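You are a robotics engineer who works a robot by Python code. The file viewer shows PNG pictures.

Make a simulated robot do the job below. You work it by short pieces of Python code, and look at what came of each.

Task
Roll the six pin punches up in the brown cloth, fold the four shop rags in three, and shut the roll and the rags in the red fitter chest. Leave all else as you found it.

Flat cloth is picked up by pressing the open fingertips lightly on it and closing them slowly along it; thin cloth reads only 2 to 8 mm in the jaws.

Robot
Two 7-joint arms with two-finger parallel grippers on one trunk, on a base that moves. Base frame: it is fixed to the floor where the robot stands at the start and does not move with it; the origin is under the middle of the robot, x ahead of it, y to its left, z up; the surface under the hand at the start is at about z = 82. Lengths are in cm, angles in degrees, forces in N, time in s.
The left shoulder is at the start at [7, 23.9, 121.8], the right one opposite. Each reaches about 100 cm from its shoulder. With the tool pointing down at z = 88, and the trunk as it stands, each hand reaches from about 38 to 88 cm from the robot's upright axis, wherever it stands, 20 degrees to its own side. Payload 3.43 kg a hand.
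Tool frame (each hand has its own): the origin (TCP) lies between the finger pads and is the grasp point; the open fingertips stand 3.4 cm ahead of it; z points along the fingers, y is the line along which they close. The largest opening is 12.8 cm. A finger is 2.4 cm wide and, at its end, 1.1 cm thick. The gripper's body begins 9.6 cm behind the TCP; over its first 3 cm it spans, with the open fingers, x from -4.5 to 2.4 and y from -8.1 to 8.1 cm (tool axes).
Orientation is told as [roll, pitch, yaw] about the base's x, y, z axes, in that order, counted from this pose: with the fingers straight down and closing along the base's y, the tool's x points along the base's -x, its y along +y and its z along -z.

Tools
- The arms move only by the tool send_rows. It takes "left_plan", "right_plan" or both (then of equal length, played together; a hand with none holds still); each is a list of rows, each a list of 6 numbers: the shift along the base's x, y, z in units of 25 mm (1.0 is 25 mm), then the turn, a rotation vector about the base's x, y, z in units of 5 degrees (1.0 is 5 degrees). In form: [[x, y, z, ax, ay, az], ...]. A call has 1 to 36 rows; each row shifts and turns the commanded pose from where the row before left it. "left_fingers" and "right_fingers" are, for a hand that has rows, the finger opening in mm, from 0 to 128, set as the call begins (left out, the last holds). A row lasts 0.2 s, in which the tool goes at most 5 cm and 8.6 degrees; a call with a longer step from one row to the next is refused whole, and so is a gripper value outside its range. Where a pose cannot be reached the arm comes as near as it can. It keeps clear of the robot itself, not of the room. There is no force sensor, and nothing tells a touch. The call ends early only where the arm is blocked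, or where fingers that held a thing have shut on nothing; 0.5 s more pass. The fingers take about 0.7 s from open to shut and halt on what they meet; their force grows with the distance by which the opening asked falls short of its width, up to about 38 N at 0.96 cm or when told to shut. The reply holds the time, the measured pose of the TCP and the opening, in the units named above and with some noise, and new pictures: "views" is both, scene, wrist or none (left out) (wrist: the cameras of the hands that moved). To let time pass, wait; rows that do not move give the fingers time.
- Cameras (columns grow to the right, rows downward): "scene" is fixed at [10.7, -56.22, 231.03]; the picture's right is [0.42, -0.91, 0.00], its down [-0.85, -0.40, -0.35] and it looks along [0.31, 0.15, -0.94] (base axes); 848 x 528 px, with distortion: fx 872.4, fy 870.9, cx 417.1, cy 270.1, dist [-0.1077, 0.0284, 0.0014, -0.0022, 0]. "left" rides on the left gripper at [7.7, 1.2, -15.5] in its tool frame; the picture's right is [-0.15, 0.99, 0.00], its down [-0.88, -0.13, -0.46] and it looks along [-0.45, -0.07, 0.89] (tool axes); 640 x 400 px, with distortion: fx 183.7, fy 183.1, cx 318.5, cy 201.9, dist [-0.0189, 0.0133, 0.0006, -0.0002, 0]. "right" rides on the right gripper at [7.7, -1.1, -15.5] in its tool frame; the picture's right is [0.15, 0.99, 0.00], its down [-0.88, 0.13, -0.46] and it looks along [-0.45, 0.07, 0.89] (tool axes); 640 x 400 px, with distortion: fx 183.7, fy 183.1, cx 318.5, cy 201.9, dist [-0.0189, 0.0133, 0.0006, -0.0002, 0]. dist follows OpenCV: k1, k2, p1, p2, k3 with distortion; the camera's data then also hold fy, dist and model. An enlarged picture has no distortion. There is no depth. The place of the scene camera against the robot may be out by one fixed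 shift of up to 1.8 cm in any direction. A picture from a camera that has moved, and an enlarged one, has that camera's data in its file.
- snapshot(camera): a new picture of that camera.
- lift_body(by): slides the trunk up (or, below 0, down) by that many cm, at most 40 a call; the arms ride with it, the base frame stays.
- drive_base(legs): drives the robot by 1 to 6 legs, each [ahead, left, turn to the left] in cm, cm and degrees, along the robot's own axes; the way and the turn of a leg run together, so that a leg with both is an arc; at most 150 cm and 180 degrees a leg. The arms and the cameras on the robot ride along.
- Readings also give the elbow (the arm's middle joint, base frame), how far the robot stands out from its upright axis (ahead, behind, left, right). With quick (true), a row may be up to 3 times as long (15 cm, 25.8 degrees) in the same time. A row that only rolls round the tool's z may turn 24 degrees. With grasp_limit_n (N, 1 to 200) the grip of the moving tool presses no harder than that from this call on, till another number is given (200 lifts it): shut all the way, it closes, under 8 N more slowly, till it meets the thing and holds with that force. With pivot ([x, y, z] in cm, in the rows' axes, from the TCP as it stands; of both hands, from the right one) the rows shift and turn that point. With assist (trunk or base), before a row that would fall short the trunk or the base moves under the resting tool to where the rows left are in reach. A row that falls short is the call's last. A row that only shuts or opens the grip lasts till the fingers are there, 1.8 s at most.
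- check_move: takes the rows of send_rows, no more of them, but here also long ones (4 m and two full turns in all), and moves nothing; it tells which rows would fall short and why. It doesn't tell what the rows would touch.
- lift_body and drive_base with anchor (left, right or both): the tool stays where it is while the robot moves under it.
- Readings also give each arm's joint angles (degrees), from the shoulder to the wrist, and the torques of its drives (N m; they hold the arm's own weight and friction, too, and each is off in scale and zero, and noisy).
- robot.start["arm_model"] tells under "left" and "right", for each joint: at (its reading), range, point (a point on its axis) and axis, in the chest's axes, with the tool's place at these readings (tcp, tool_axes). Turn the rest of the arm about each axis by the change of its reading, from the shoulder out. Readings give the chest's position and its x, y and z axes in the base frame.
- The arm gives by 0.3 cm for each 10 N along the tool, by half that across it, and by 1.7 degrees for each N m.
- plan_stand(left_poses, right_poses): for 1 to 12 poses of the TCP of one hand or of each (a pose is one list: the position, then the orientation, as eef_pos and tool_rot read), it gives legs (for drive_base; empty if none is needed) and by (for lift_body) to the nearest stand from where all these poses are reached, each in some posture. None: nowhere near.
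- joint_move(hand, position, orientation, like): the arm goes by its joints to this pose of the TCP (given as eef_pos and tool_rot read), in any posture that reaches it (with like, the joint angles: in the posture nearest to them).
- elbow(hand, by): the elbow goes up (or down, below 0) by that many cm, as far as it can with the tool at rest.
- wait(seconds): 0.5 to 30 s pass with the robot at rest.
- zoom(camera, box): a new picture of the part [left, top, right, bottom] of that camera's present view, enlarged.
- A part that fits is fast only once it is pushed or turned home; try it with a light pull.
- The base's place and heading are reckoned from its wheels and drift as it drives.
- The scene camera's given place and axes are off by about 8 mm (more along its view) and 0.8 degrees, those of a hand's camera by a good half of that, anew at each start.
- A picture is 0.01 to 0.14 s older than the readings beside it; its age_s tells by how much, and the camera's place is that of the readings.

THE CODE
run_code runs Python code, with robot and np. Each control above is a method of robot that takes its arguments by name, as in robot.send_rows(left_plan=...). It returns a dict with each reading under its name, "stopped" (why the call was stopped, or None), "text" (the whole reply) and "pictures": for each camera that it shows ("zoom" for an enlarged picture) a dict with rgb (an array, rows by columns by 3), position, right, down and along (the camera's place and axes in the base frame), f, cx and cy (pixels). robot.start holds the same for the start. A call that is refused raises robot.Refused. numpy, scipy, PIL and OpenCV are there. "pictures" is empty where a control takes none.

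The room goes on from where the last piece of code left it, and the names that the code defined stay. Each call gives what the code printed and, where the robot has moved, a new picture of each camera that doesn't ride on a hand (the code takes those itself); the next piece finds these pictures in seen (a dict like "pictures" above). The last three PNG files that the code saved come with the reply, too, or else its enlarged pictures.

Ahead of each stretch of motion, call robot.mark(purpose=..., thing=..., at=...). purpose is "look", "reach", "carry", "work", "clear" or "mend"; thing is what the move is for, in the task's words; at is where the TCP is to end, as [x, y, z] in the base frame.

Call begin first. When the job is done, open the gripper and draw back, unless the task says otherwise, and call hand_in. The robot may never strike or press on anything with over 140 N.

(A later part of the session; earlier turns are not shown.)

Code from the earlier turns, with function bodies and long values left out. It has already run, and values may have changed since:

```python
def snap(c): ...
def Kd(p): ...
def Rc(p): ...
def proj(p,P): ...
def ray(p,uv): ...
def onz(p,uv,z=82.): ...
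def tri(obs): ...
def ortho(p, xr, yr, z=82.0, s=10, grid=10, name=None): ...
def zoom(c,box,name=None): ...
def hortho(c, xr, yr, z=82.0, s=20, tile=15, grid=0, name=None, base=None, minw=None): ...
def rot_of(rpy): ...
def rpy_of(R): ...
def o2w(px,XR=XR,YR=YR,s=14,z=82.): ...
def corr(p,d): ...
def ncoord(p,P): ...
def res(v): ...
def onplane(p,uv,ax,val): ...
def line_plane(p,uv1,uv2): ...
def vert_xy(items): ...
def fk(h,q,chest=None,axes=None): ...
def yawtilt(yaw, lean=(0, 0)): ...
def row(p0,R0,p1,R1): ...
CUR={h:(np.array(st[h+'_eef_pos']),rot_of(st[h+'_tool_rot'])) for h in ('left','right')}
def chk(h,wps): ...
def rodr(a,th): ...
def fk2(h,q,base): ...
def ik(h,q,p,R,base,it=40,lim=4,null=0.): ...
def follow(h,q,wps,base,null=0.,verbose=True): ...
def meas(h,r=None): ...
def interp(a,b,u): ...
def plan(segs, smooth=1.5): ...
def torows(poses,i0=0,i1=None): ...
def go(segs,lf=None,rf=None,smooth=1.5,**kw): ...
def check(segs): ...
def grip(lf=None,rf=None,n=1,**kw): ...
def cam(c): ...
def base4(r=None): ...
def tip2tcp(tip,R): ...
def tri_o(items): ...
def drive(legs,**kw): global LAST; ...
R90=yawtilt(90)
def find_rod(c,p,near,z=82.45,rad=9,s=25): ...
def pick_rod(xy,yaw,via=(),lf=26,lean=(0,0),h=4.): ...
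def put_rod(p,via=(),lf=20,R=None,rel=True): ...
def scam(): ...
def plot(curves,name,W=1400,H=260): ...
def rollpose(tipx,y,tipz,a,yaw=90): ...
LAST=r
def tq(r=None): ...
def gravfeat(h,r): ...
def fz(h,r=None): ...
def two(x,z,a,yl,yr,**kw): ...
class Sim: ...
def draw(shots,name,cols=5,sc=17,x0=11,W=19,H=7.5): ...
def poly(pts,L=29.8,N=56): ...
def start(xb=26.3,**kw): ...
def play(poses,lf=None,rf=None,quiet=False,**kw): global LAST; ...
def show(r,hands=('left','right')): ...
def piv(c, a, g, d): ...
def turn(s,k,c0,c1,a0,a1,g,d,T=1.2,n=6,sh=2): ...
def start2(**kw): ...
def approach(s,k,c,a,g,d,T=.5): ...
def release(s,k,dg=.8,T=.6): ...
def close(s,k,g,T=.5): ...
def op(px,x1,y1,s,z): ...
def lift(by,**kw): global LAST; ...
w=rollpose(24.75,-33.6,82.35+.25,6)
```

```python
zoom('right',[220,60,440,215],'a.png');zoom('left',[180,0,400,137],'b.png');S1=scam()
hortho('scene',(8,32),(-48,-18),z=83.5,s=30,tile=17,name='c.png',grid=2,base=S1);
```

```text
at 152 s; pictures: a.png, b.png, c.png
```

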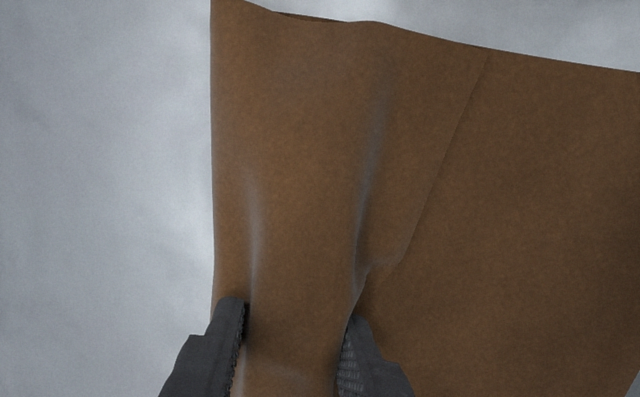

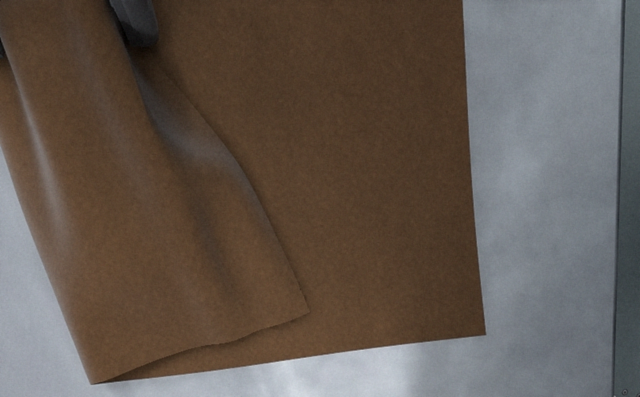

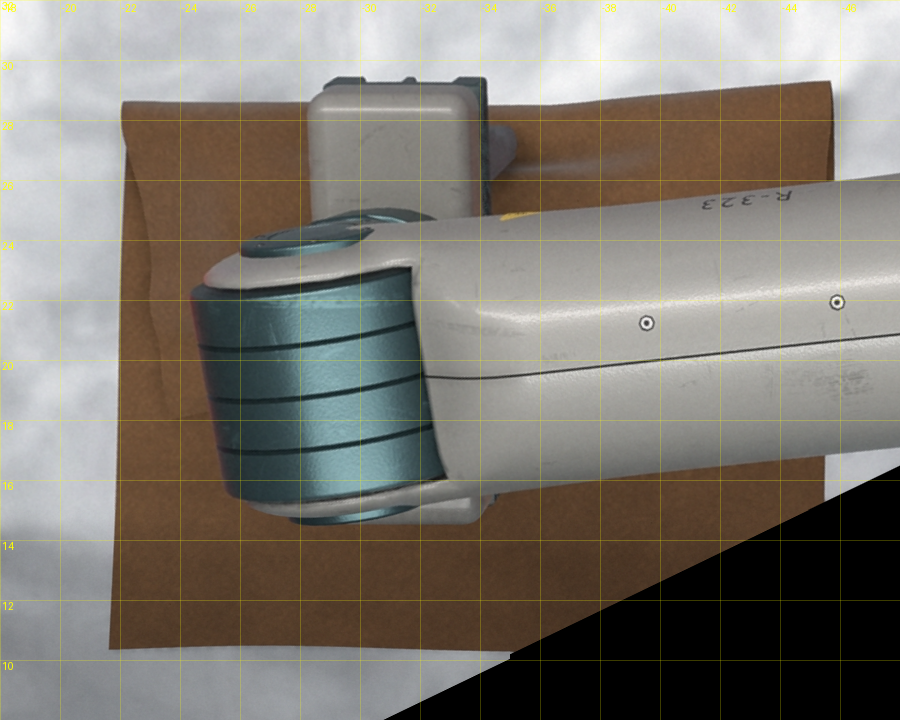

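```python
for nm,R,tip in (('y90 l28',yawtilt(90,(28,0)),(11.8,-33.3,82.2)),('y90 comp',yawtilt(90,(18,-22)),(12.2,-33,82.4)),('y0 l20',yawtilt(0,(20,0)),(12.5,-33.4,82.3)),('y0 l10',yawtilt(0,(10,0)),(12.2,-33.4,82.2))):
    p=tip2tcp(tip,R); print(nm,p,end=' ')
    check([dict(left=(p+[-1,8,4],R)),dict(left=(p+[0,0,3],R)),dict(left=(p,R))])
```

```text
y90 l28 [ 10.2 -33.3  85.2] every row is in reach
y90 comp [ 11.18 -31.75  85.39] every row is in reach
y0 l20 [ 11.34 -33.4   85.49] every row is in reach
y0 l10 [ 11.61 -33.4   85.55] every row is in reach
at 152 s; pictures: scene
```

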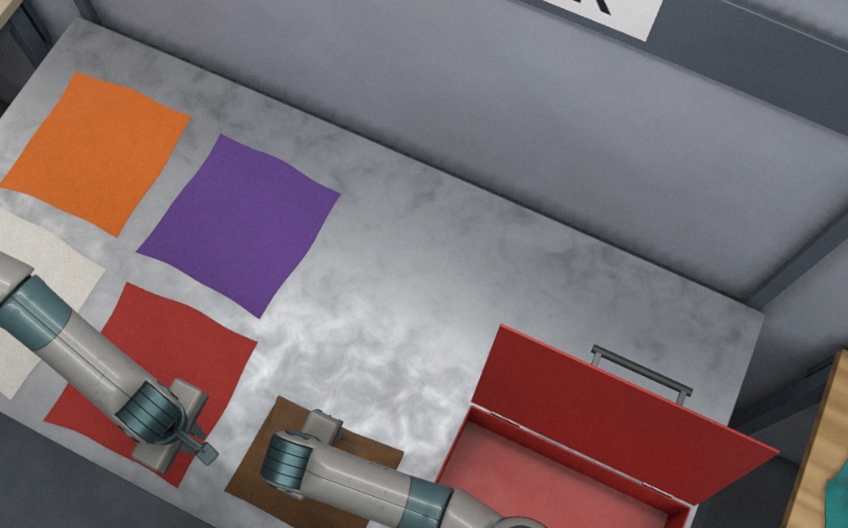

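```python
Rp=yawtilt(0,(20,0)); pp=tip2tcp((13,-33.5,82.22),Rp)
robot.mark(purpose='reach',thing='brown cloth',at=[float(x) for x in pp])
r=go([dict(left=((10,-20,91),yawtilt(25,(15,0)))),dict(left=(pp+[-1,0,2.5],Rp)),dict(left=(pp+[0,0,.8],Rp),v=1.5),dict(left=(pp,Rp),v=.6)],lf=50,grasp_limit_n=20)
La=cam('left');zoom('left',[200,120,440,270],'a.png');
```

```text
left [ 11.85 -33.63  85.71] [ -0.1 -20.1  -0.2] gap 4.99 dev [ 0.01 -0.13  0.3 ] 0.3 q [  85   -4 -130  123 -134   76  -38] Fz 5.1
t 155.7 stopped None base [-26.78, -30.17, 0.5] chest z 131.77 {}
at 156 s; pictures: scene, a.png
```

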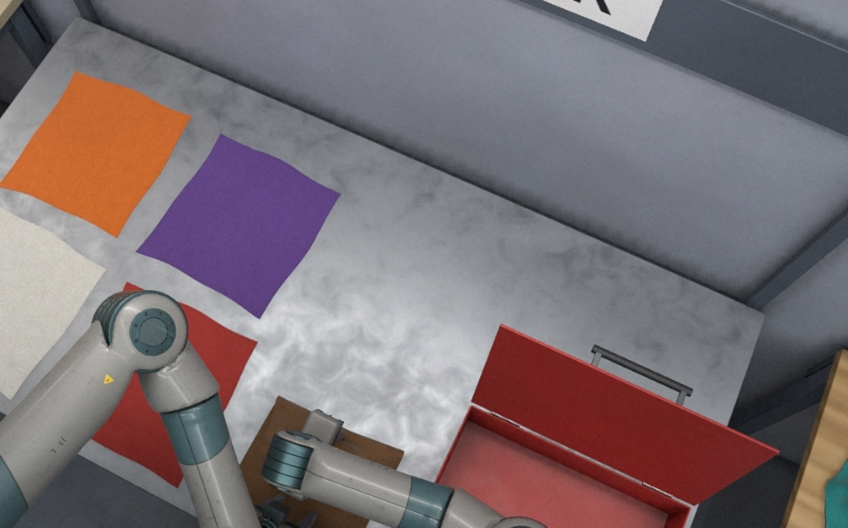

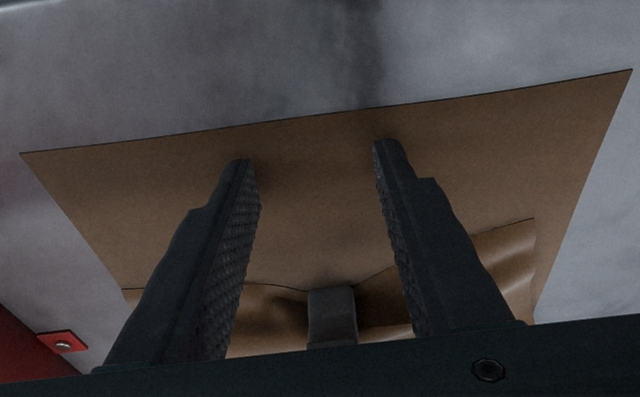

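```python
p,R=CUR['right']; w=(p+[2.4,0,0],R)
robot.mark(purpose='work',thing='roll',at=[float(x) for x in w[0]])
r=go([dict(right=w,left=(pp+[0,0,-.08],Rp),v=.35)],rf=47,lf=50,smooth=1)
zoom('right',[200,20,440,215],'a.png');zoom('left',[200,120,440,270],'b.png');S1=scam()
hortho('scene',(8,34),(-48,-18),z=83.5,s=30,tile=17,name='c.png',grid=2,base=S1);
```

```text
left [ 11.84 -33.63  85.7 ] [ -0.1 -20.2  -0.2] gap 4.99 dev [ 0.   -0.13  0.37] 0.3 q [  85   -4 -130  123 -134   76  -38] Fz 9.2
right [ 26.13 -33.78  86.46] [-14.2   0.1  90. ] gap 4.72 dev [-0.04 -0.08  0.01] 0.1 q [ 68  22 -99 110  50 -82   4] Fz 1.1
t 158.1 stopped None base [-26.78, -30.17, 0.5] chest z 131.76 {}
at 158 s; pictures: scene, a.png, b.png, c.png
```

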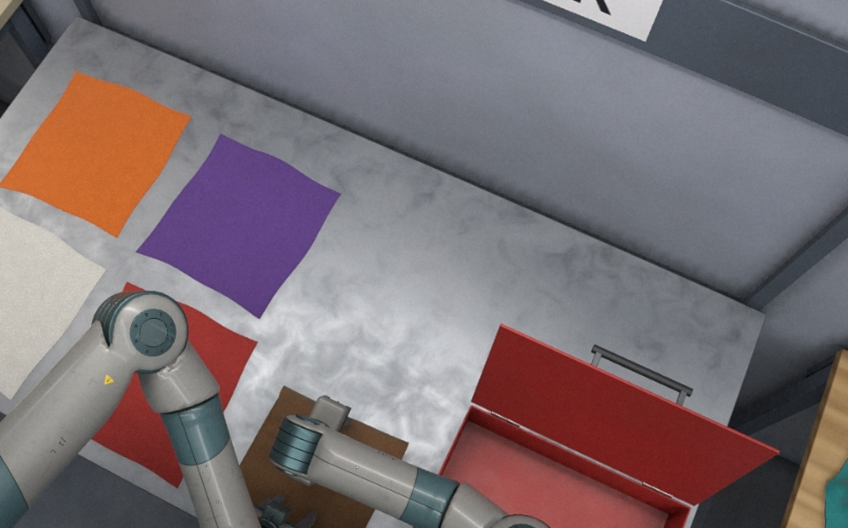

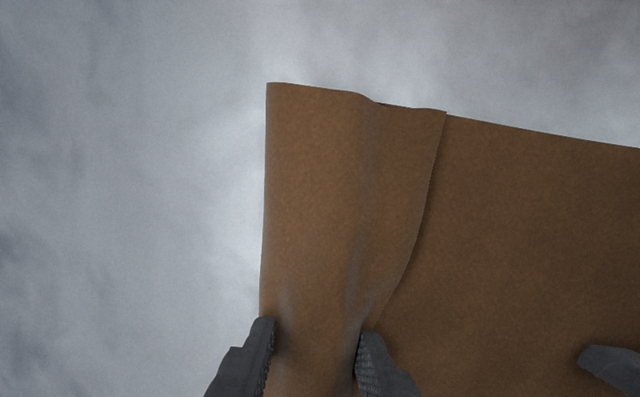

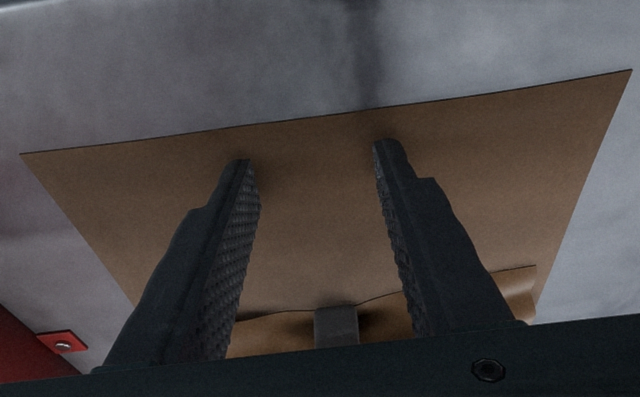

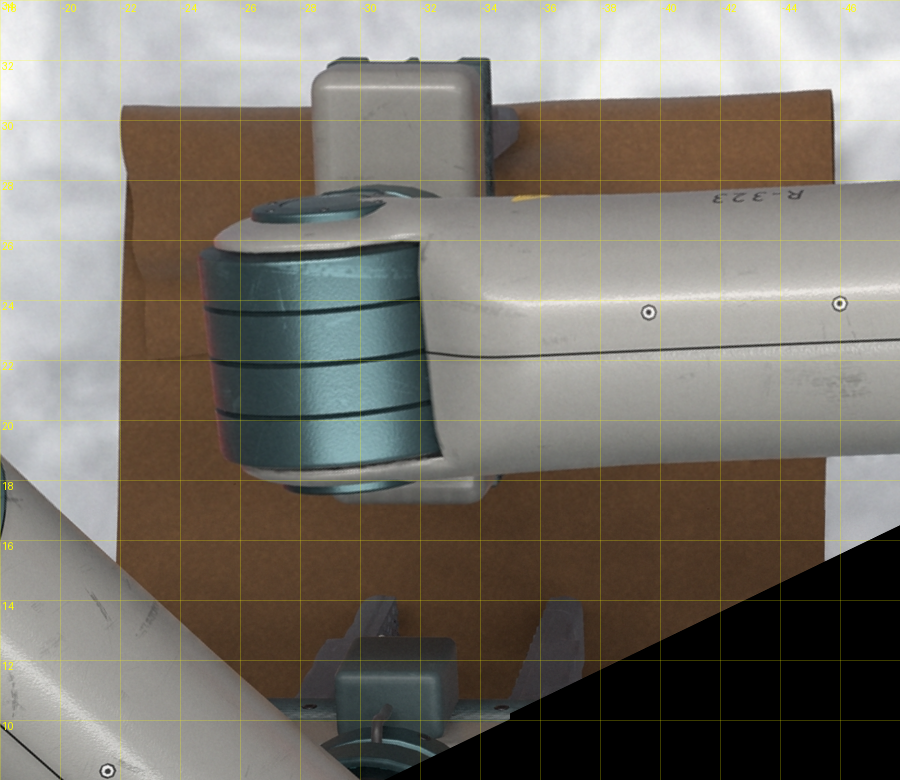

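```python
p,R=CUR['right']; w=(p+[.8,0,0],R)
robot.mark(purpose='work',thing='roll',at=[float(x) for x in w[0]])
r=go([dict(right=w,v=.3)],rf=47,smooth=1)
zoom('right',[200,20,440,215],'a.png');zoom('left',[200,120,440,270],'b.png');
```

```text
right [ 26.82 -33.72  86.47] [-14.    0.2  90.1] gap 4.75 dev [-0.15 -0.02  0.02] 0.3 q [ 68  21 -99 108  51 -82   3] Fz -1.9
t 159.3 stopped None base [-26.78, -30.17, 0.5] chest z 131.76 {}
at 159 s; pictures: scene, a.png, b.png
```

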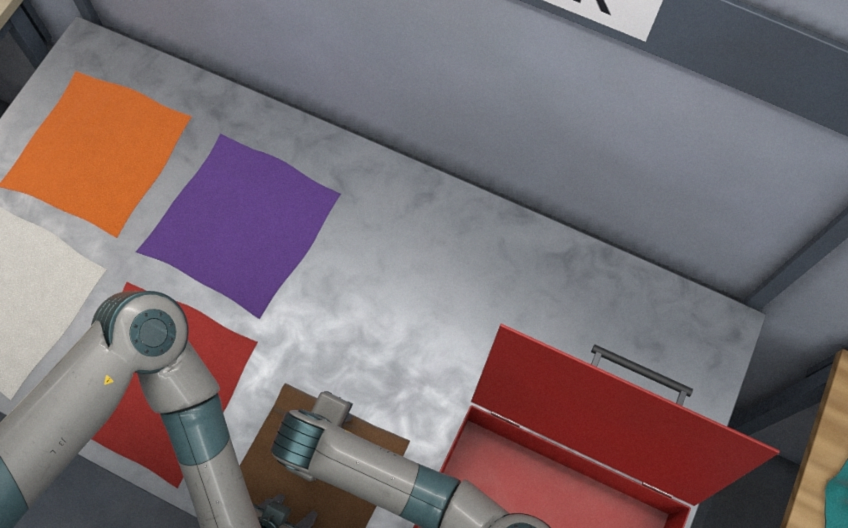

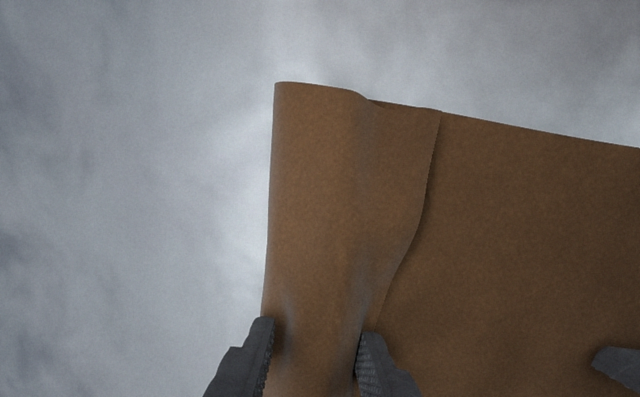

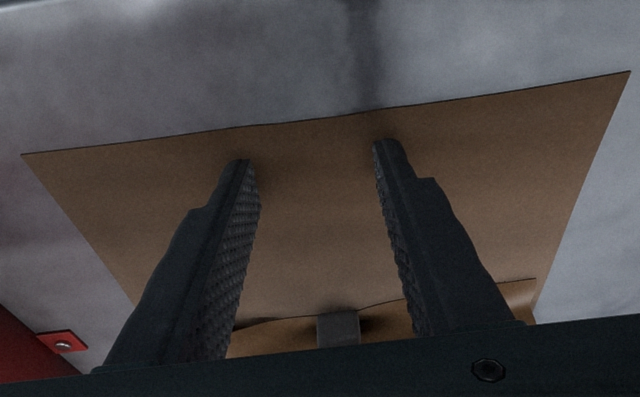

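```python
p,R=CUR['right']
robot.mark(purpose='clear',thing='roll',at=[24,-36,91])
go([dict(right=(p+[-.5,0,.15],R),v=.4)],rf=52,smooth=1,quiet=True)
go([dict(right=(p+[-.5,0,.15]-4*R[:,2],R),left=(pp+[-.3,0,2.5],Rp),v=1.6)],rf=52,lf=50,quiet=True)
robot.mark(purpose='reach',thing='brown cloth',at=[11.5,-24.5,85.3])
r=go([dict(left=((11,-25,90),yawtilt(45,(8,0))),right=((22,-42,91),yawtilt(90,(5,0)))),dict(left=((11.5,-24.3,88.5),R90),right=((11.5,-42.8,88.5),R90))],lf=28,rf=28)
S1=scam();La=cam('left');Ra=cam('right')
hortho('scene',(8,34),(-48,-18),z=83.5,s=30,tile=17,name='c.png',grid=2,base=S1)
hortho('left',(6,34),(-36,-18),z=82.1,s=30,tile=18,name='a.png',grid=1,base=La)
hortho('right',(6,34),(-50,-32),z=82.1,s=30,tile=18,name='b.png',grid=1,base=Ra);
```

```text
left [ 11.53 -24.43  88.6 ] [-0.3 -0.1 89.7] gap 2.68 dev [ 0.03 -0.13  0.1 ] 0.4 q [  76   22 -110  127 -117   79   20] Fz 1.5
right [ 11.52 -42.83  88.47] [-0.1  0.  90.1] gap 2.75 dev [ 0.02 -0.03 -0.03] 0.1 q [ 65  36 -99 132  59 -86   9] Fz 1.8
t 165.3 stopped None base [-26.78, -30.17, 0.5] chest z 131.74 {}
at 165 s; pictures: scene, c.png, a.png, b.png
```

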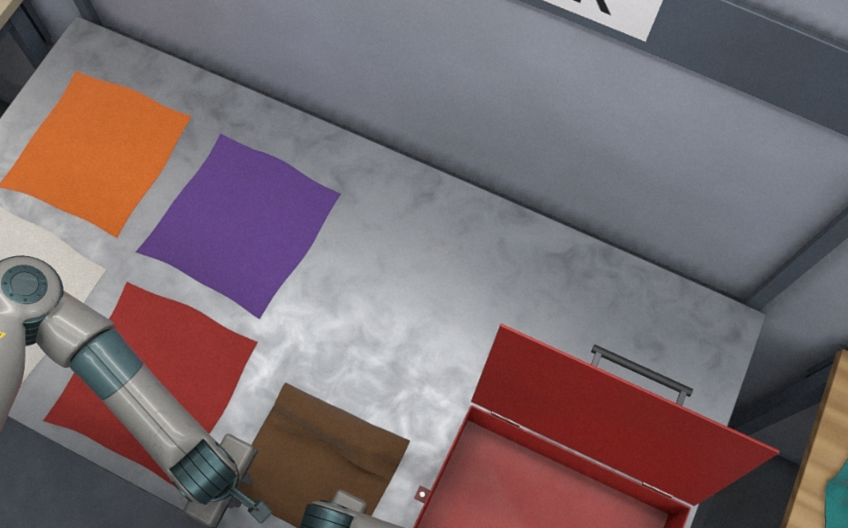

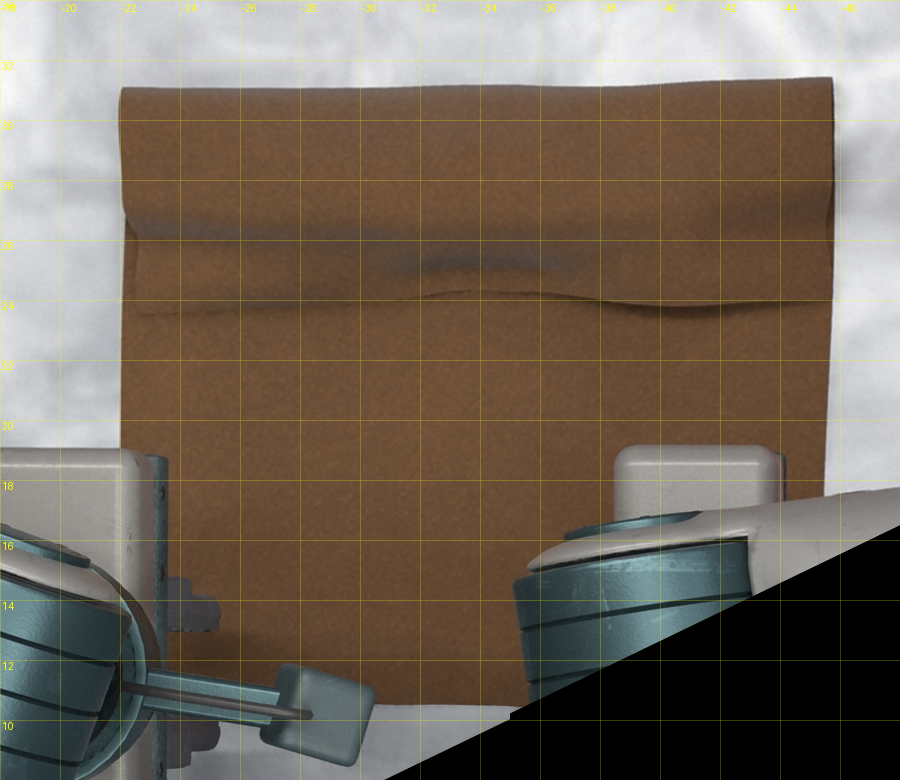

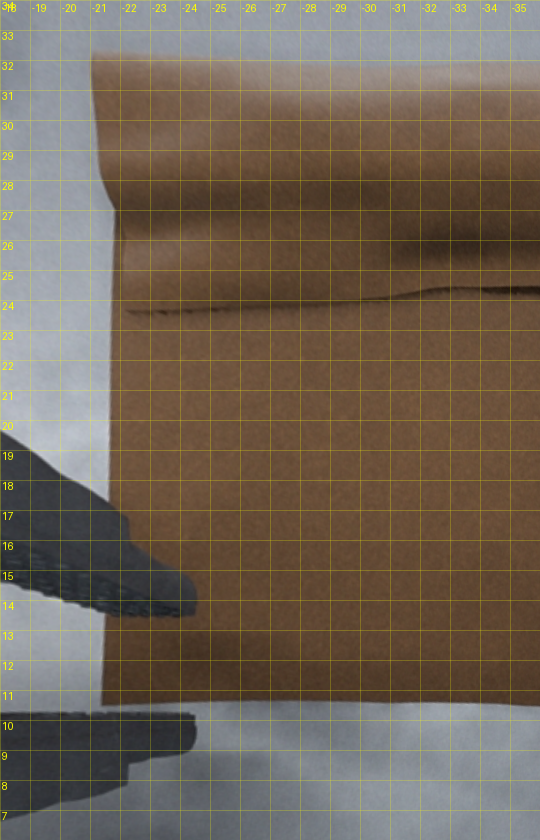

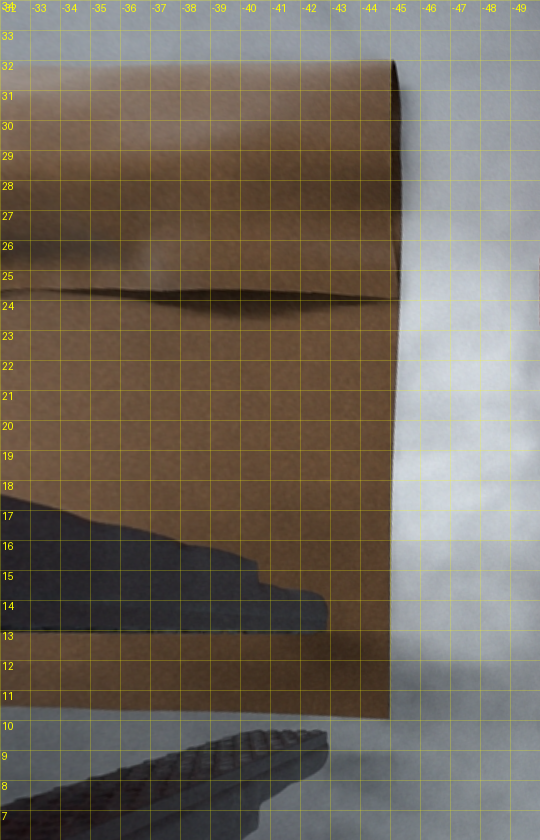

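```python
wl=rollpose(11.72,-24.3,81.92,2); wr=rollpose(11.27,-42.8,81.9,2)
robot.mark(purpose='reach',thing='brown cloth',at=[float(x) for x in wl[0]])
r=go([dict(left=(wl[0]+[0,0,.8],wl[1]),right=(wr[0]+[0,0,.8],wr[1]),v=1.6),dict(left=wl,right=wr,v=.6)],lf=28,rf=28)
robot.mark(purpose='work',thing='brown cloth',at=[float(x) for x in wl[0]])
r=grip(lf=0,rf=0,grasp_limit_n=7)
zoom('left',[240,100,400,210],'a.png');zoom('right',[260,130,380,210],'b.png');
```

```text
left [ 11.57 -24.37  85.49] [-2.4 -0.1 89.8] gap 2.68 dev [-0.03 -0.07  0.17] 0.5 q [  73   22 -113  125 -123   78   21] Fz 0.9
right [ 11.12 -42.75  85.49] [-2.  -0.1 90.1] gap 2.75 dev [-0.03  0.05  0.19] 0.1 q [  62   35 -101  130   53  -85    9] Fz 6.2
t 166.8 stopped None base [-26.78, -30.18, 0.5] chest z 131.75 {}
left [ 11.62 -24.4   85.49] [-2.3 -0.1 89.8] gap 0.25 dev [ 0.02 -0.1   0.17] 0.4 q [  73   22 -113  125 -123   78   20] Fz 1.8
right [ 11.19 -42.68  85.51] [-2.5  0.  90.2] gap 0.56 dev [0.04 0.12 0.21] 0.5 q [  62   35 -101  130   52  -86   10] Fz 10.8
t 168.4 stopped None base [-26.78, -30.18, 0.5] chest z 131.73 {}
at 168 s; pictures: scene, a.png, b.png
```

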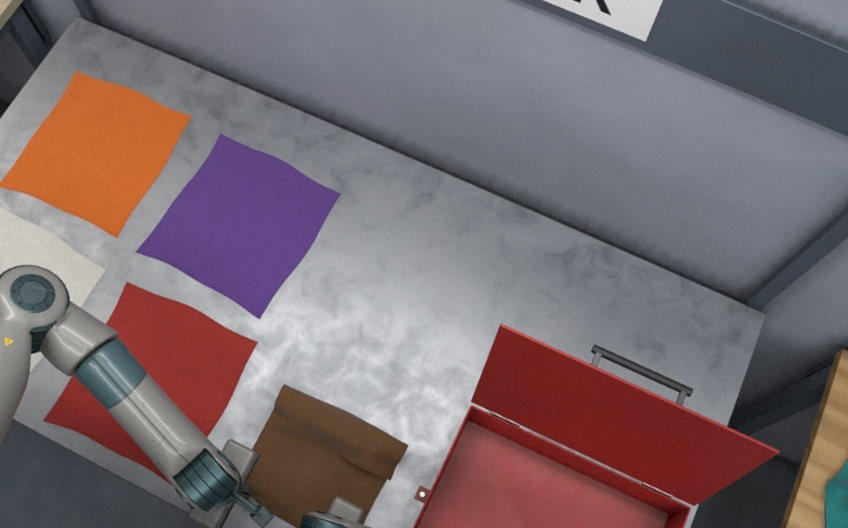

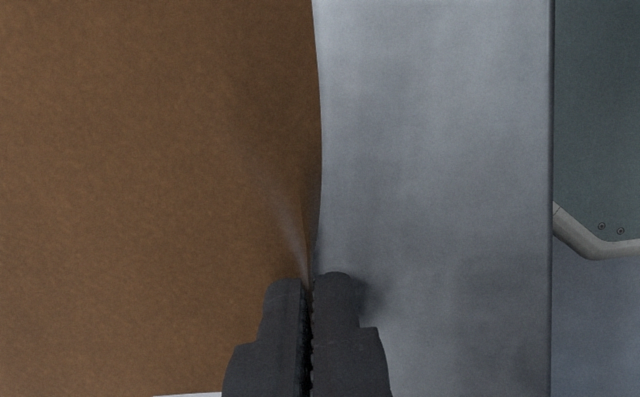

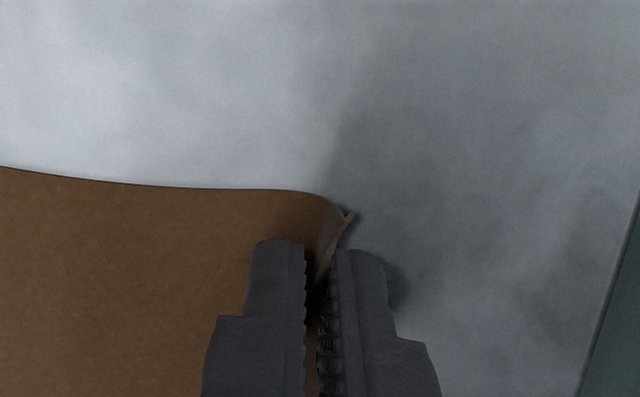

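```python
yl,yr=-24.25,-42.85
segs=[two(12.2,84.2,2,yl,yr,v=1.),two(14.8,88,0,yl,yr,v=1.8),two(20,91.3,0,yl,yr,v=2)]
robot.mark(purpose='work',thing='brown cloth',at=[34,yl,89])
r=go([dict(left=CUR['left'],right=CUR['right'],n=1.5)]+segs+[two(26,91.8,0,yl,yr,v=2),two(31,89.3,0,yl,yr,v=1.8),two(33.6,86,0,yl,yr,v=1.2)],lf=0,rf=0,grasp_limit_n=20,smooth=2)
zoom('left',[200,0,480,215],'a.png');zoom('right',[240,100,440,225],'b.png');S1=scam()
hortho('scene',(18,42),(-48,-18),z=83.5,s=30,tile=17,name='c.png',grid=2,base=S1);
```

```text
left [ 33.63 -24.35  89.51] [-0.5 -0.1 89.7] gap 0.25 dev [ 0.03 -0.1   0.11] 0.6 q [  81   20 -105   91 -100   72  -16] Fz -0.3
right [ 33.59 -42.83  89.34] [ 0.  -0.2 90.3] gap 0.25 dev [-0.01  0.02 -0.06] 0.4 q [ 73  29 -93  94  74 -79 -23] Fz 1.2
t 173.6 stopped None base [-26.78, -30.17, 0.5] chest z 131.81 {}
at 174 s; pictures: scene, a.png, b.png, c.png
```

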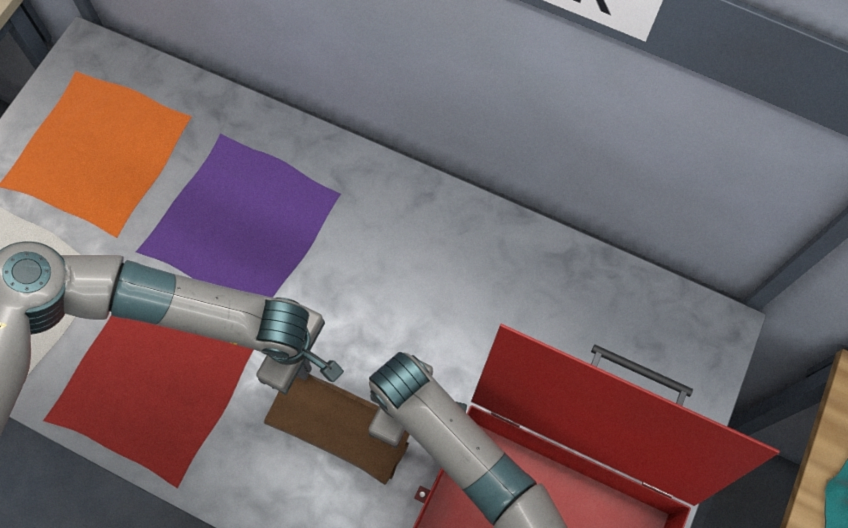

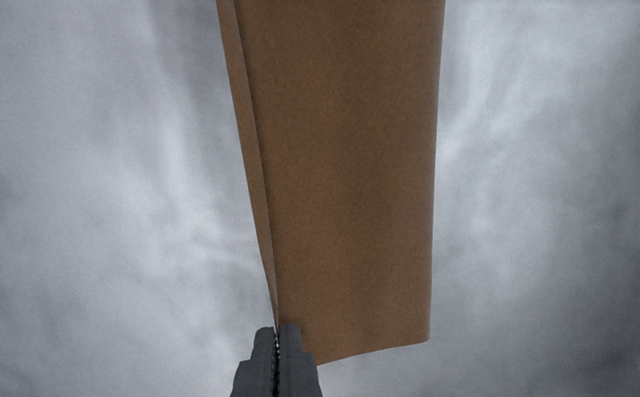

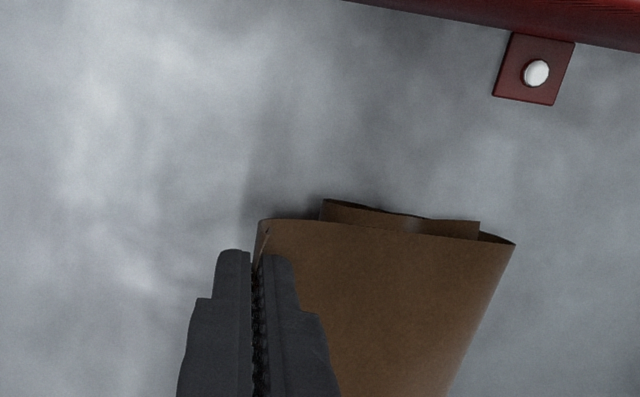

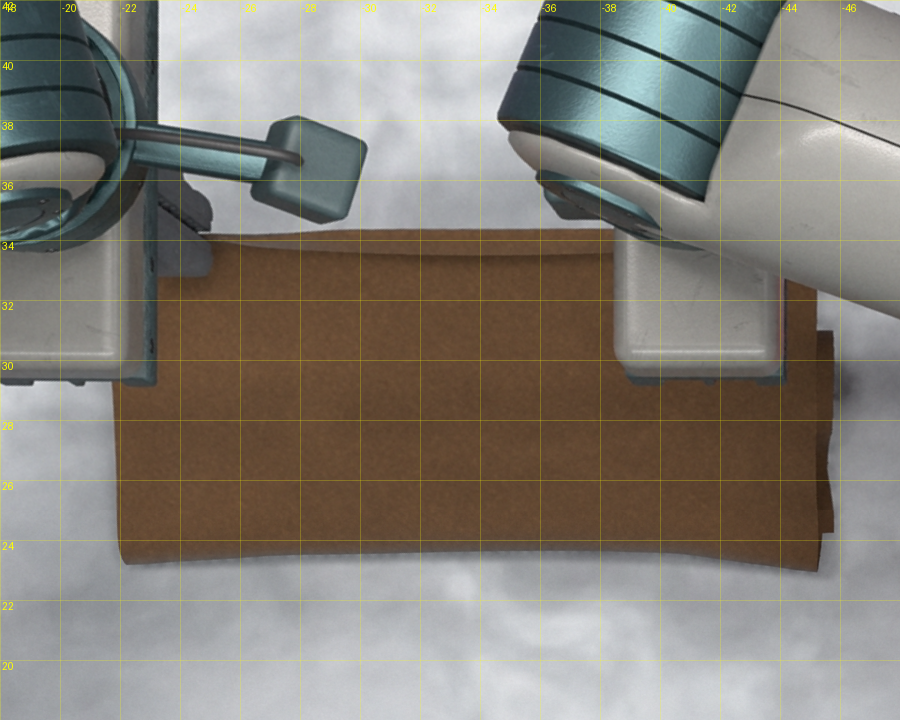

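```python
segs=[two(35.3,84.6,0,yl,yr,v=.7),two(35.6,82.6,0,yl,yr,v=.7)]
robot.mark(purpose='work',thing='brown cloth',at=[35.6,yl,86])
r=go(segs,lf=0,rf=0)
zoom('left',[200,0,480,215],'a.png');zoom('right',[240,100,440,225],'b.png');S1=scam()
hortho('scene',(18,42),(-48,-18),z=83.5,s=30,tile=17,name='c.png',grid=2,base=S1);
```

```text
left [ 35.65 -24.36  86.16] [-0.5 -0.1 89.7] gap 0.25 dev [ 0.05 -0.11  0.16] 0.6 q [  78   18 -105   84 -101   70  -21] Fz 1.7
right [ 35.61 -42.84  85.98] [ 0.  -0.2 90.2] gap 0.25 dev [ 0.01  0.01 -0.02] 0.3 q [ 70  27 -94  88  73 -77 -27] Fz 1.9
t 175.6 stopped None base [-26.78, -30.17, 0.5] chest z 131.81 {}
at 176 s; pictures: scene, a.png, b.png, c.png
```

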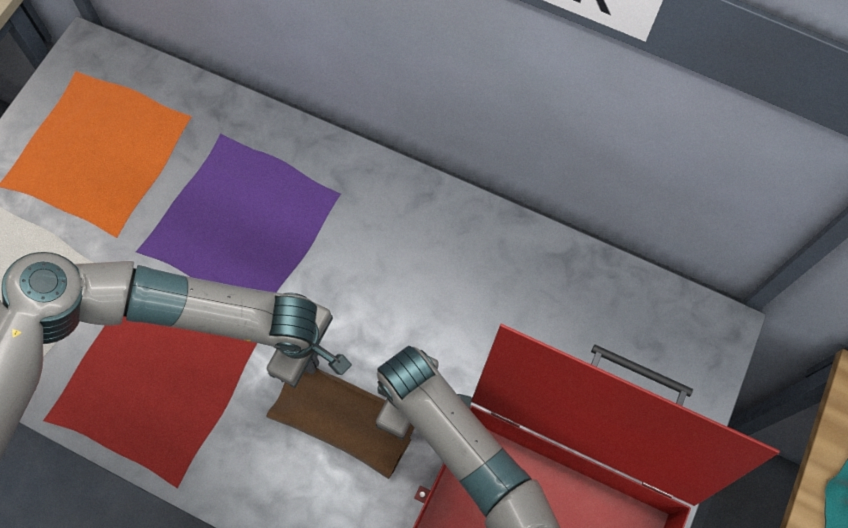

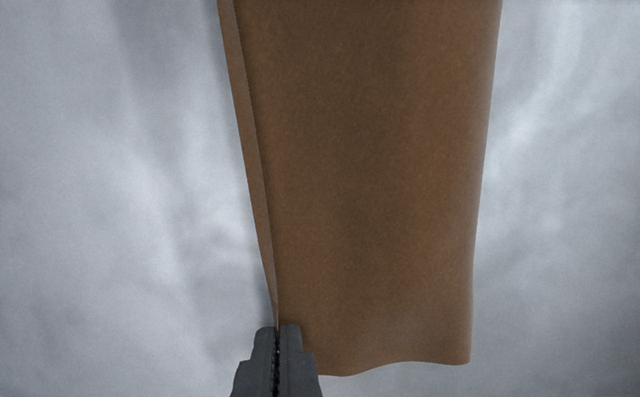

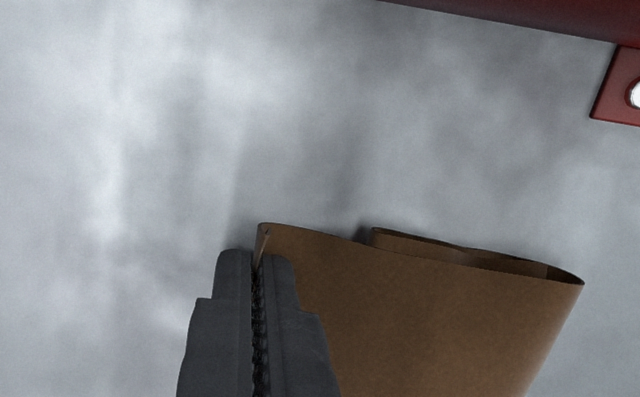

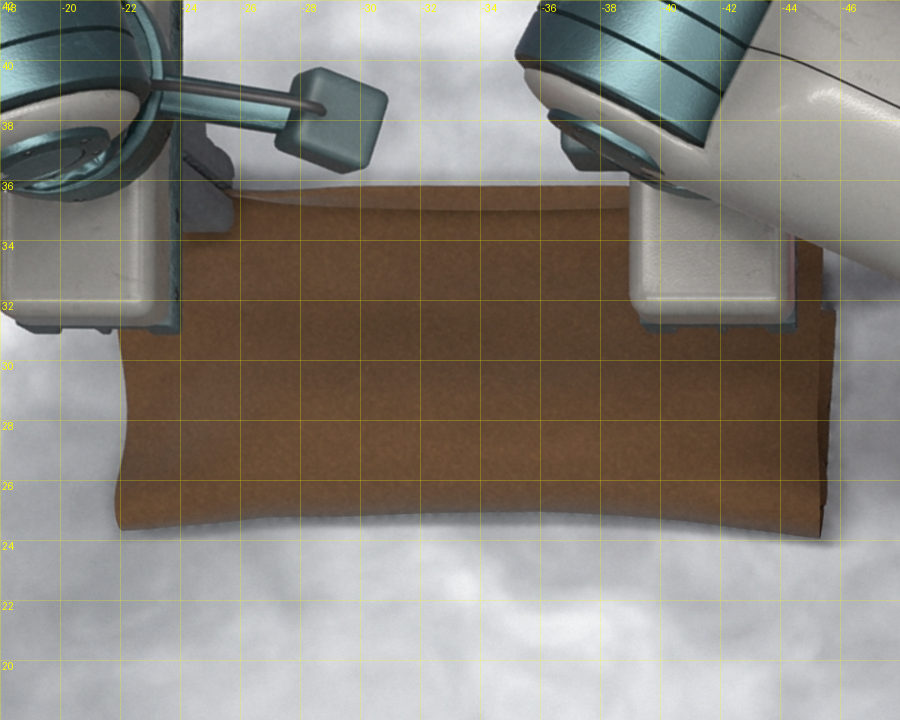

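```python
robot.mark(purpose='clear',thing='brown cloth',at=[38,yl,88])
go([two(35.5,82.4,0,yl,yr,n=2)],lf=16,rf=16,quiet=True,smooth=1)
go([two(38.0,82.35,0,yl,yr,v=.7),two(38.2,85.5,0,yl,yr,v=2)],lf=16,rf=16,quiet=True,smooth=1)
robot.mark(purpose='reach',thing='roll',at=[28.2,-33.6,85.8])
r=go([dict(left=((33,-15,92),R90),right=((31,-37,91),R90))],lf=27,rf=80,grasp_limit_n=20)
zoom('left',[200,0,440,150],'a.png');Ra=cam('right');S1=scam()
hortho('right',(20,42),(-50,-24),z=83,s=35,tile=22,name='b.png',grid=1,base=Ra);
hortho('scene',(18,42),(-48,-18),z=83.5,s=30,tile=17,name='c.png',grid=2,base=S1);
```

```text
left [ 33.09 -15.12  92.12] [-0.3 -0.1 89.7] gap 2.75 dev [ 0.09 -0.12  0.12] 0.4 q [  83   31 -105   98  -99   72  -21] Fz -1.3
right [ 30.99 -36.95  90.97] [ 0.   0.  90.2] gap 8.01 dev [-0.01  0.05 -0.03] 0.2 q [ 74  24 -93  98  73 -82 -15] Fz 1.6
t 180.9 stopped None base [-26.78, -30.18, 0.5] chest z 131.77 {}
at 181 s; pictures: scene, a.png, b.png, c.png
```

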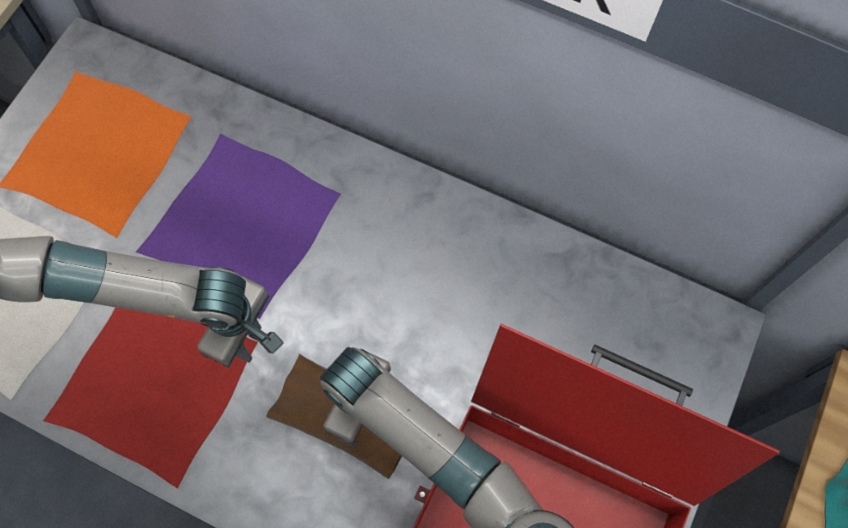

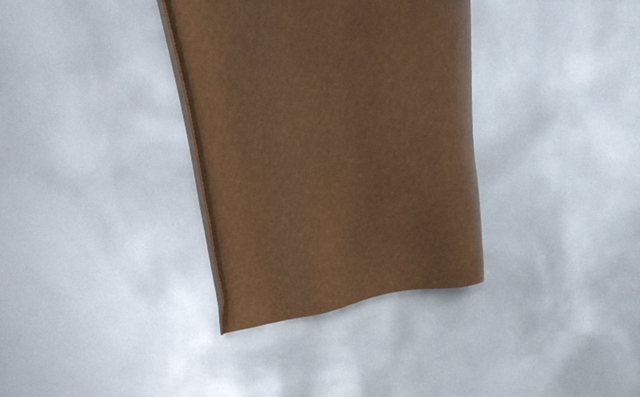

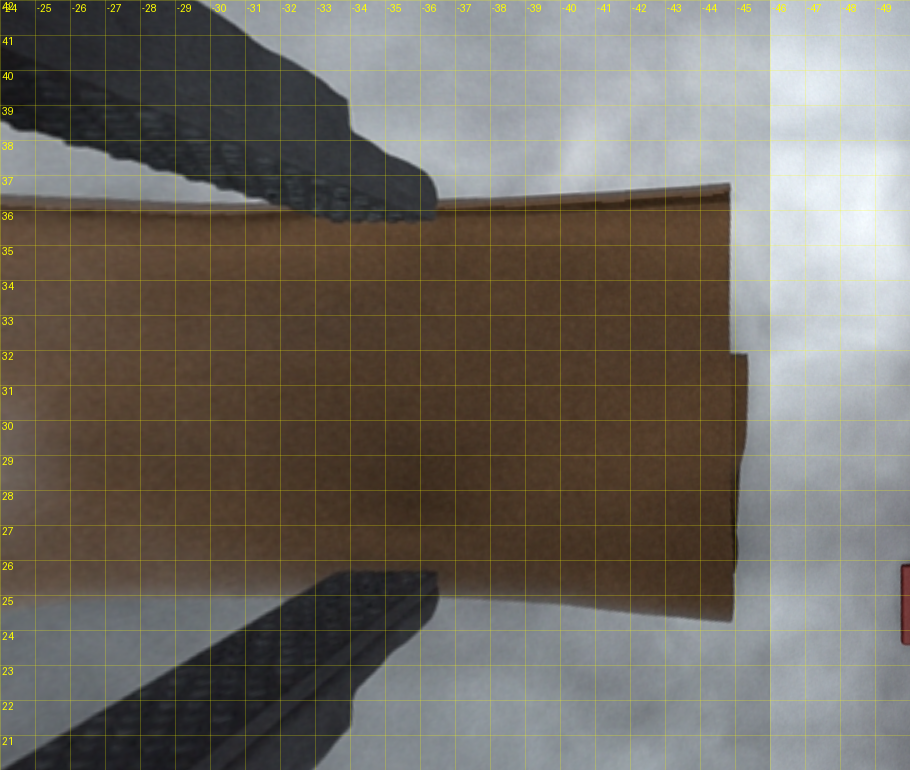

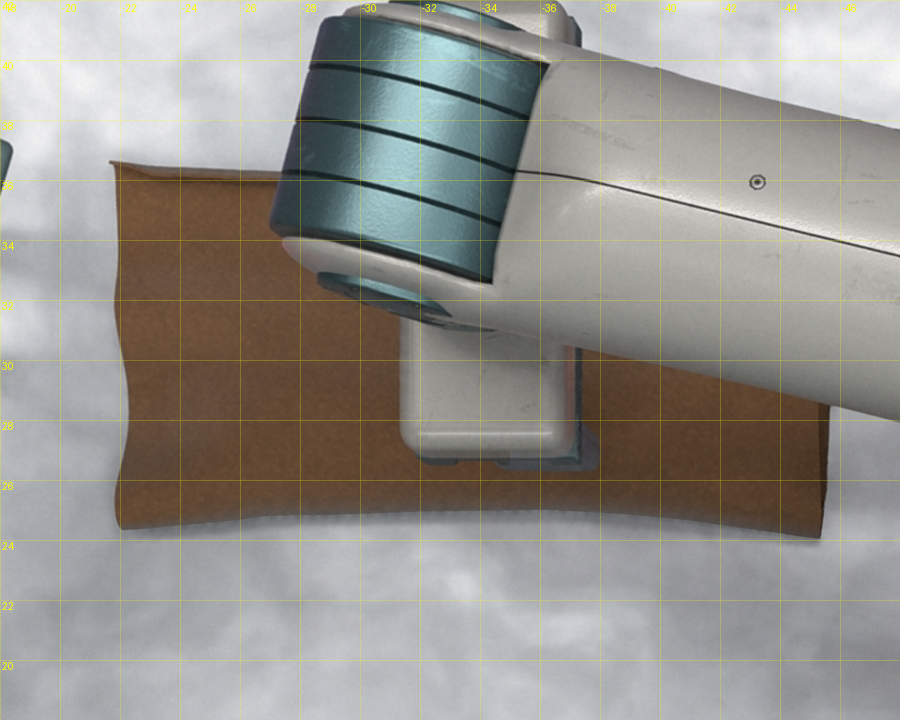

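```python
w=rollpose(28.2,-33.6,82.47,2)
robot.mark(purpose='reach',thing='roll',at=[float(x) for x in w[0]])
go([dict(right=(w[0]+[0,0,3.3],w[1]),v=3),dict(right=(w[0]+[0,0,1],w[1]),v=1.5),dict(right=w,v=.8)],rf=80,quiet=True)
robot.mark(purpose='work',thing='roll',at=[float(x) for x in w[0]])
r=grip(rf=0,grasp_limit_n=7)
zoom('right',[200,20,440,215],'a.png');zoom('left',[200,0,440,150],'b.png');
```

```text
right [ 28.14 -33.58  85.88] [-1.9  0.  90.1] gap 5.81 dev [0.06 0.02 0.01] 0.1 q [ 69  20 -96  98  66 -80  -8] Fz 1.6
t 184.4 stopped None base [-26.78, -30.17, 0.5] chest z 131.71 {}
at 184 s; pictures: scene, a.png, b.png
```

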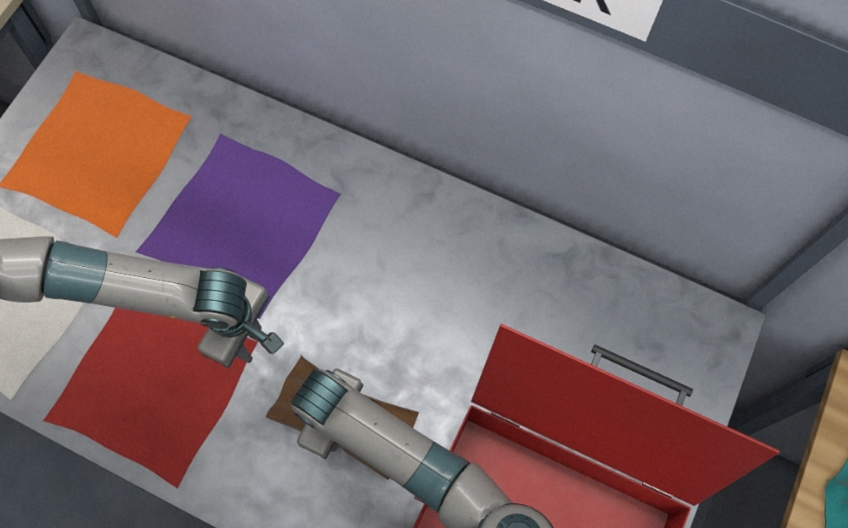

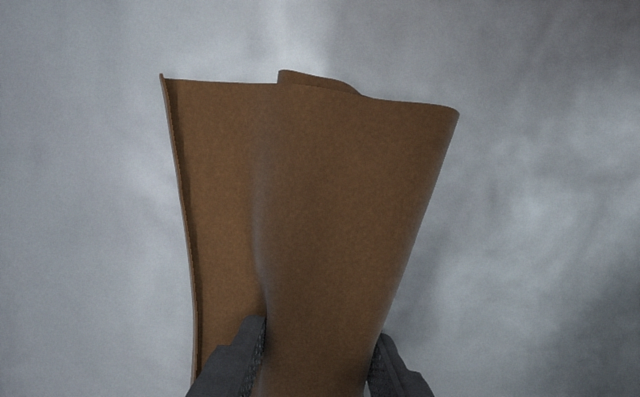

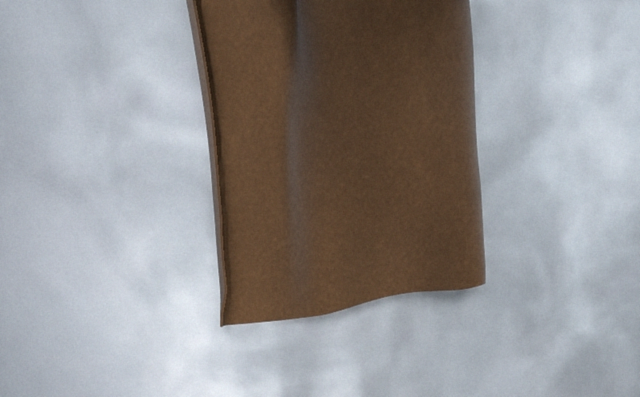

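```python
w2=rollpose(26,-33.6,88.5,0)
robot.mark(purpose='work',thing='roll',at=[float(x) for x in w2[0]])
r=go([dict(right=w,n=2),dict(right=(w[0]+[0,0,1],w[1]),v=.6),dict(right=w2,v=1.3)],rf=0,grasp_limit_n=18)
zoom('right',[200,20,440,215],'a.png');zoom('left',[200,0,520,200],'b.png');S1=scam()
hortho('scene',(18,42),(-48,-18),z=88,s=30,tile=17,name='c.png',grid=2,base=S1);
```

```text
right [ 26.89 -33.6   89.63] [-1.1  0.  90.1] gap 3.51 dev [ 0.89  0.   -2.27] 1.1 q [ 72  21 -95 103  69 -83  -6] Fz 0.6
t 186.3 stopped stopped in row 8 (right hand): the held thing left the tool; the commanded pose is now the measured one base [-26.78, -30.17, 0.5] chest z 131.71 {'stopped in row 8 (right hand)': 'the held thing left the tool; the commanded pose is now the measured one'}
Traceback (most recent call last):
  File "code76", line 4, in <module>
    r=go([dict(right=w,n=2),dict(right=(w[0]+[0,0,1],w[1]),v=.6),dict(right=w2,v=1.3)],rf=0,grasp_limit_n=18)
  File "code10", line 56, in go
    def go(segs,lf=None,rf=None,smooth=1.5,**kw): return play(plan(segs,smooth),lf,rf,**kw)
                                                         ~~~~^^^^^^^^^^^^^^^^^^^^^^^^^^^^^^
  File "code39", line 17, in play
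    raise RuntimeError('stopped: '+str(r['stopped']))
RuntimeError: stopped: stopped in row 8 (right hand): the held thing left the tool; the commanded pose is now the measured one
at 186 s; pictures: scene
```

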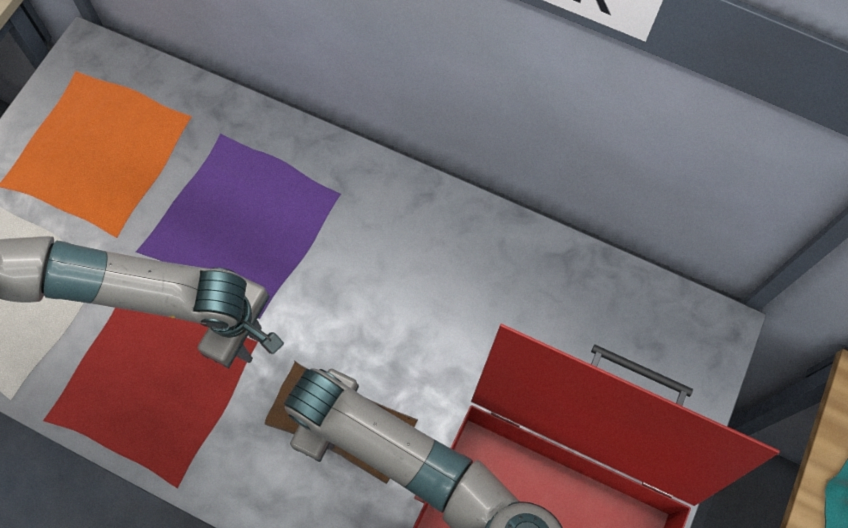

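```python
zoom('right',[200,20,440,215],'a.png');zoom('left',[200,0,440,150],'b.png');S1=scam()
hortho('scene',(18,42),(-48,-18),z=85,s=30,tile=17,name='c.png',grid=2,base=S1); print(LAST['text'])
```

```text
time_s: 186.3
left_eef_pos: [33.0, -15.17, 92.13]
left_tool_rot: [-0.4, -0.1, 89.7]
left_finger_gap: 2.75
left_joint angles: [83.4, 31.4, -105.0, 98.6, -99.3, 72.6, -21.0]
left_joint torques: [26.05, 0.46, 9.74, 0.53, 0.1, -0.03, 0.05]
left_elbow: [17.9, 13.5, 126.5]
right_eef_pos: [26.89, -33.6, 89.63]
right_tool_rot: [-1.1, 0.0, 90.1]
right_finger_gap: 3.51
right_joint angles: [71.8, 21.1, -94.7, 102.8, 69.4, -82.9, -6.1]
right_joint torques: [25.29, -0.16, 8.7, 2.47, 0.06, -0.16, -0.03]
right_elbow: [19.3, -66.4, 118.6]
right joints allow a turn about the tool's z of: [200.0, -170.0]
trunk travel left (down, up): [-79.8, 14.2]
robot x, y, heading: [-26.78, -30.17, 0.5]
stands out: [66.0, 30.0, 51.0, 43.0]
chest position: [-26.23, -30.2, 131.71]
chest axes: [[1.0, 0.0035, -0.0044], [-0.0035, 1.0, -0.0005], [0.0044, 0.0005, 1.0]]
stopped in row 8 (right hand): the held thing left the tool; the commanded pose is now the measured one
at 188 s; pictures: a.png, b.png, c.png
```

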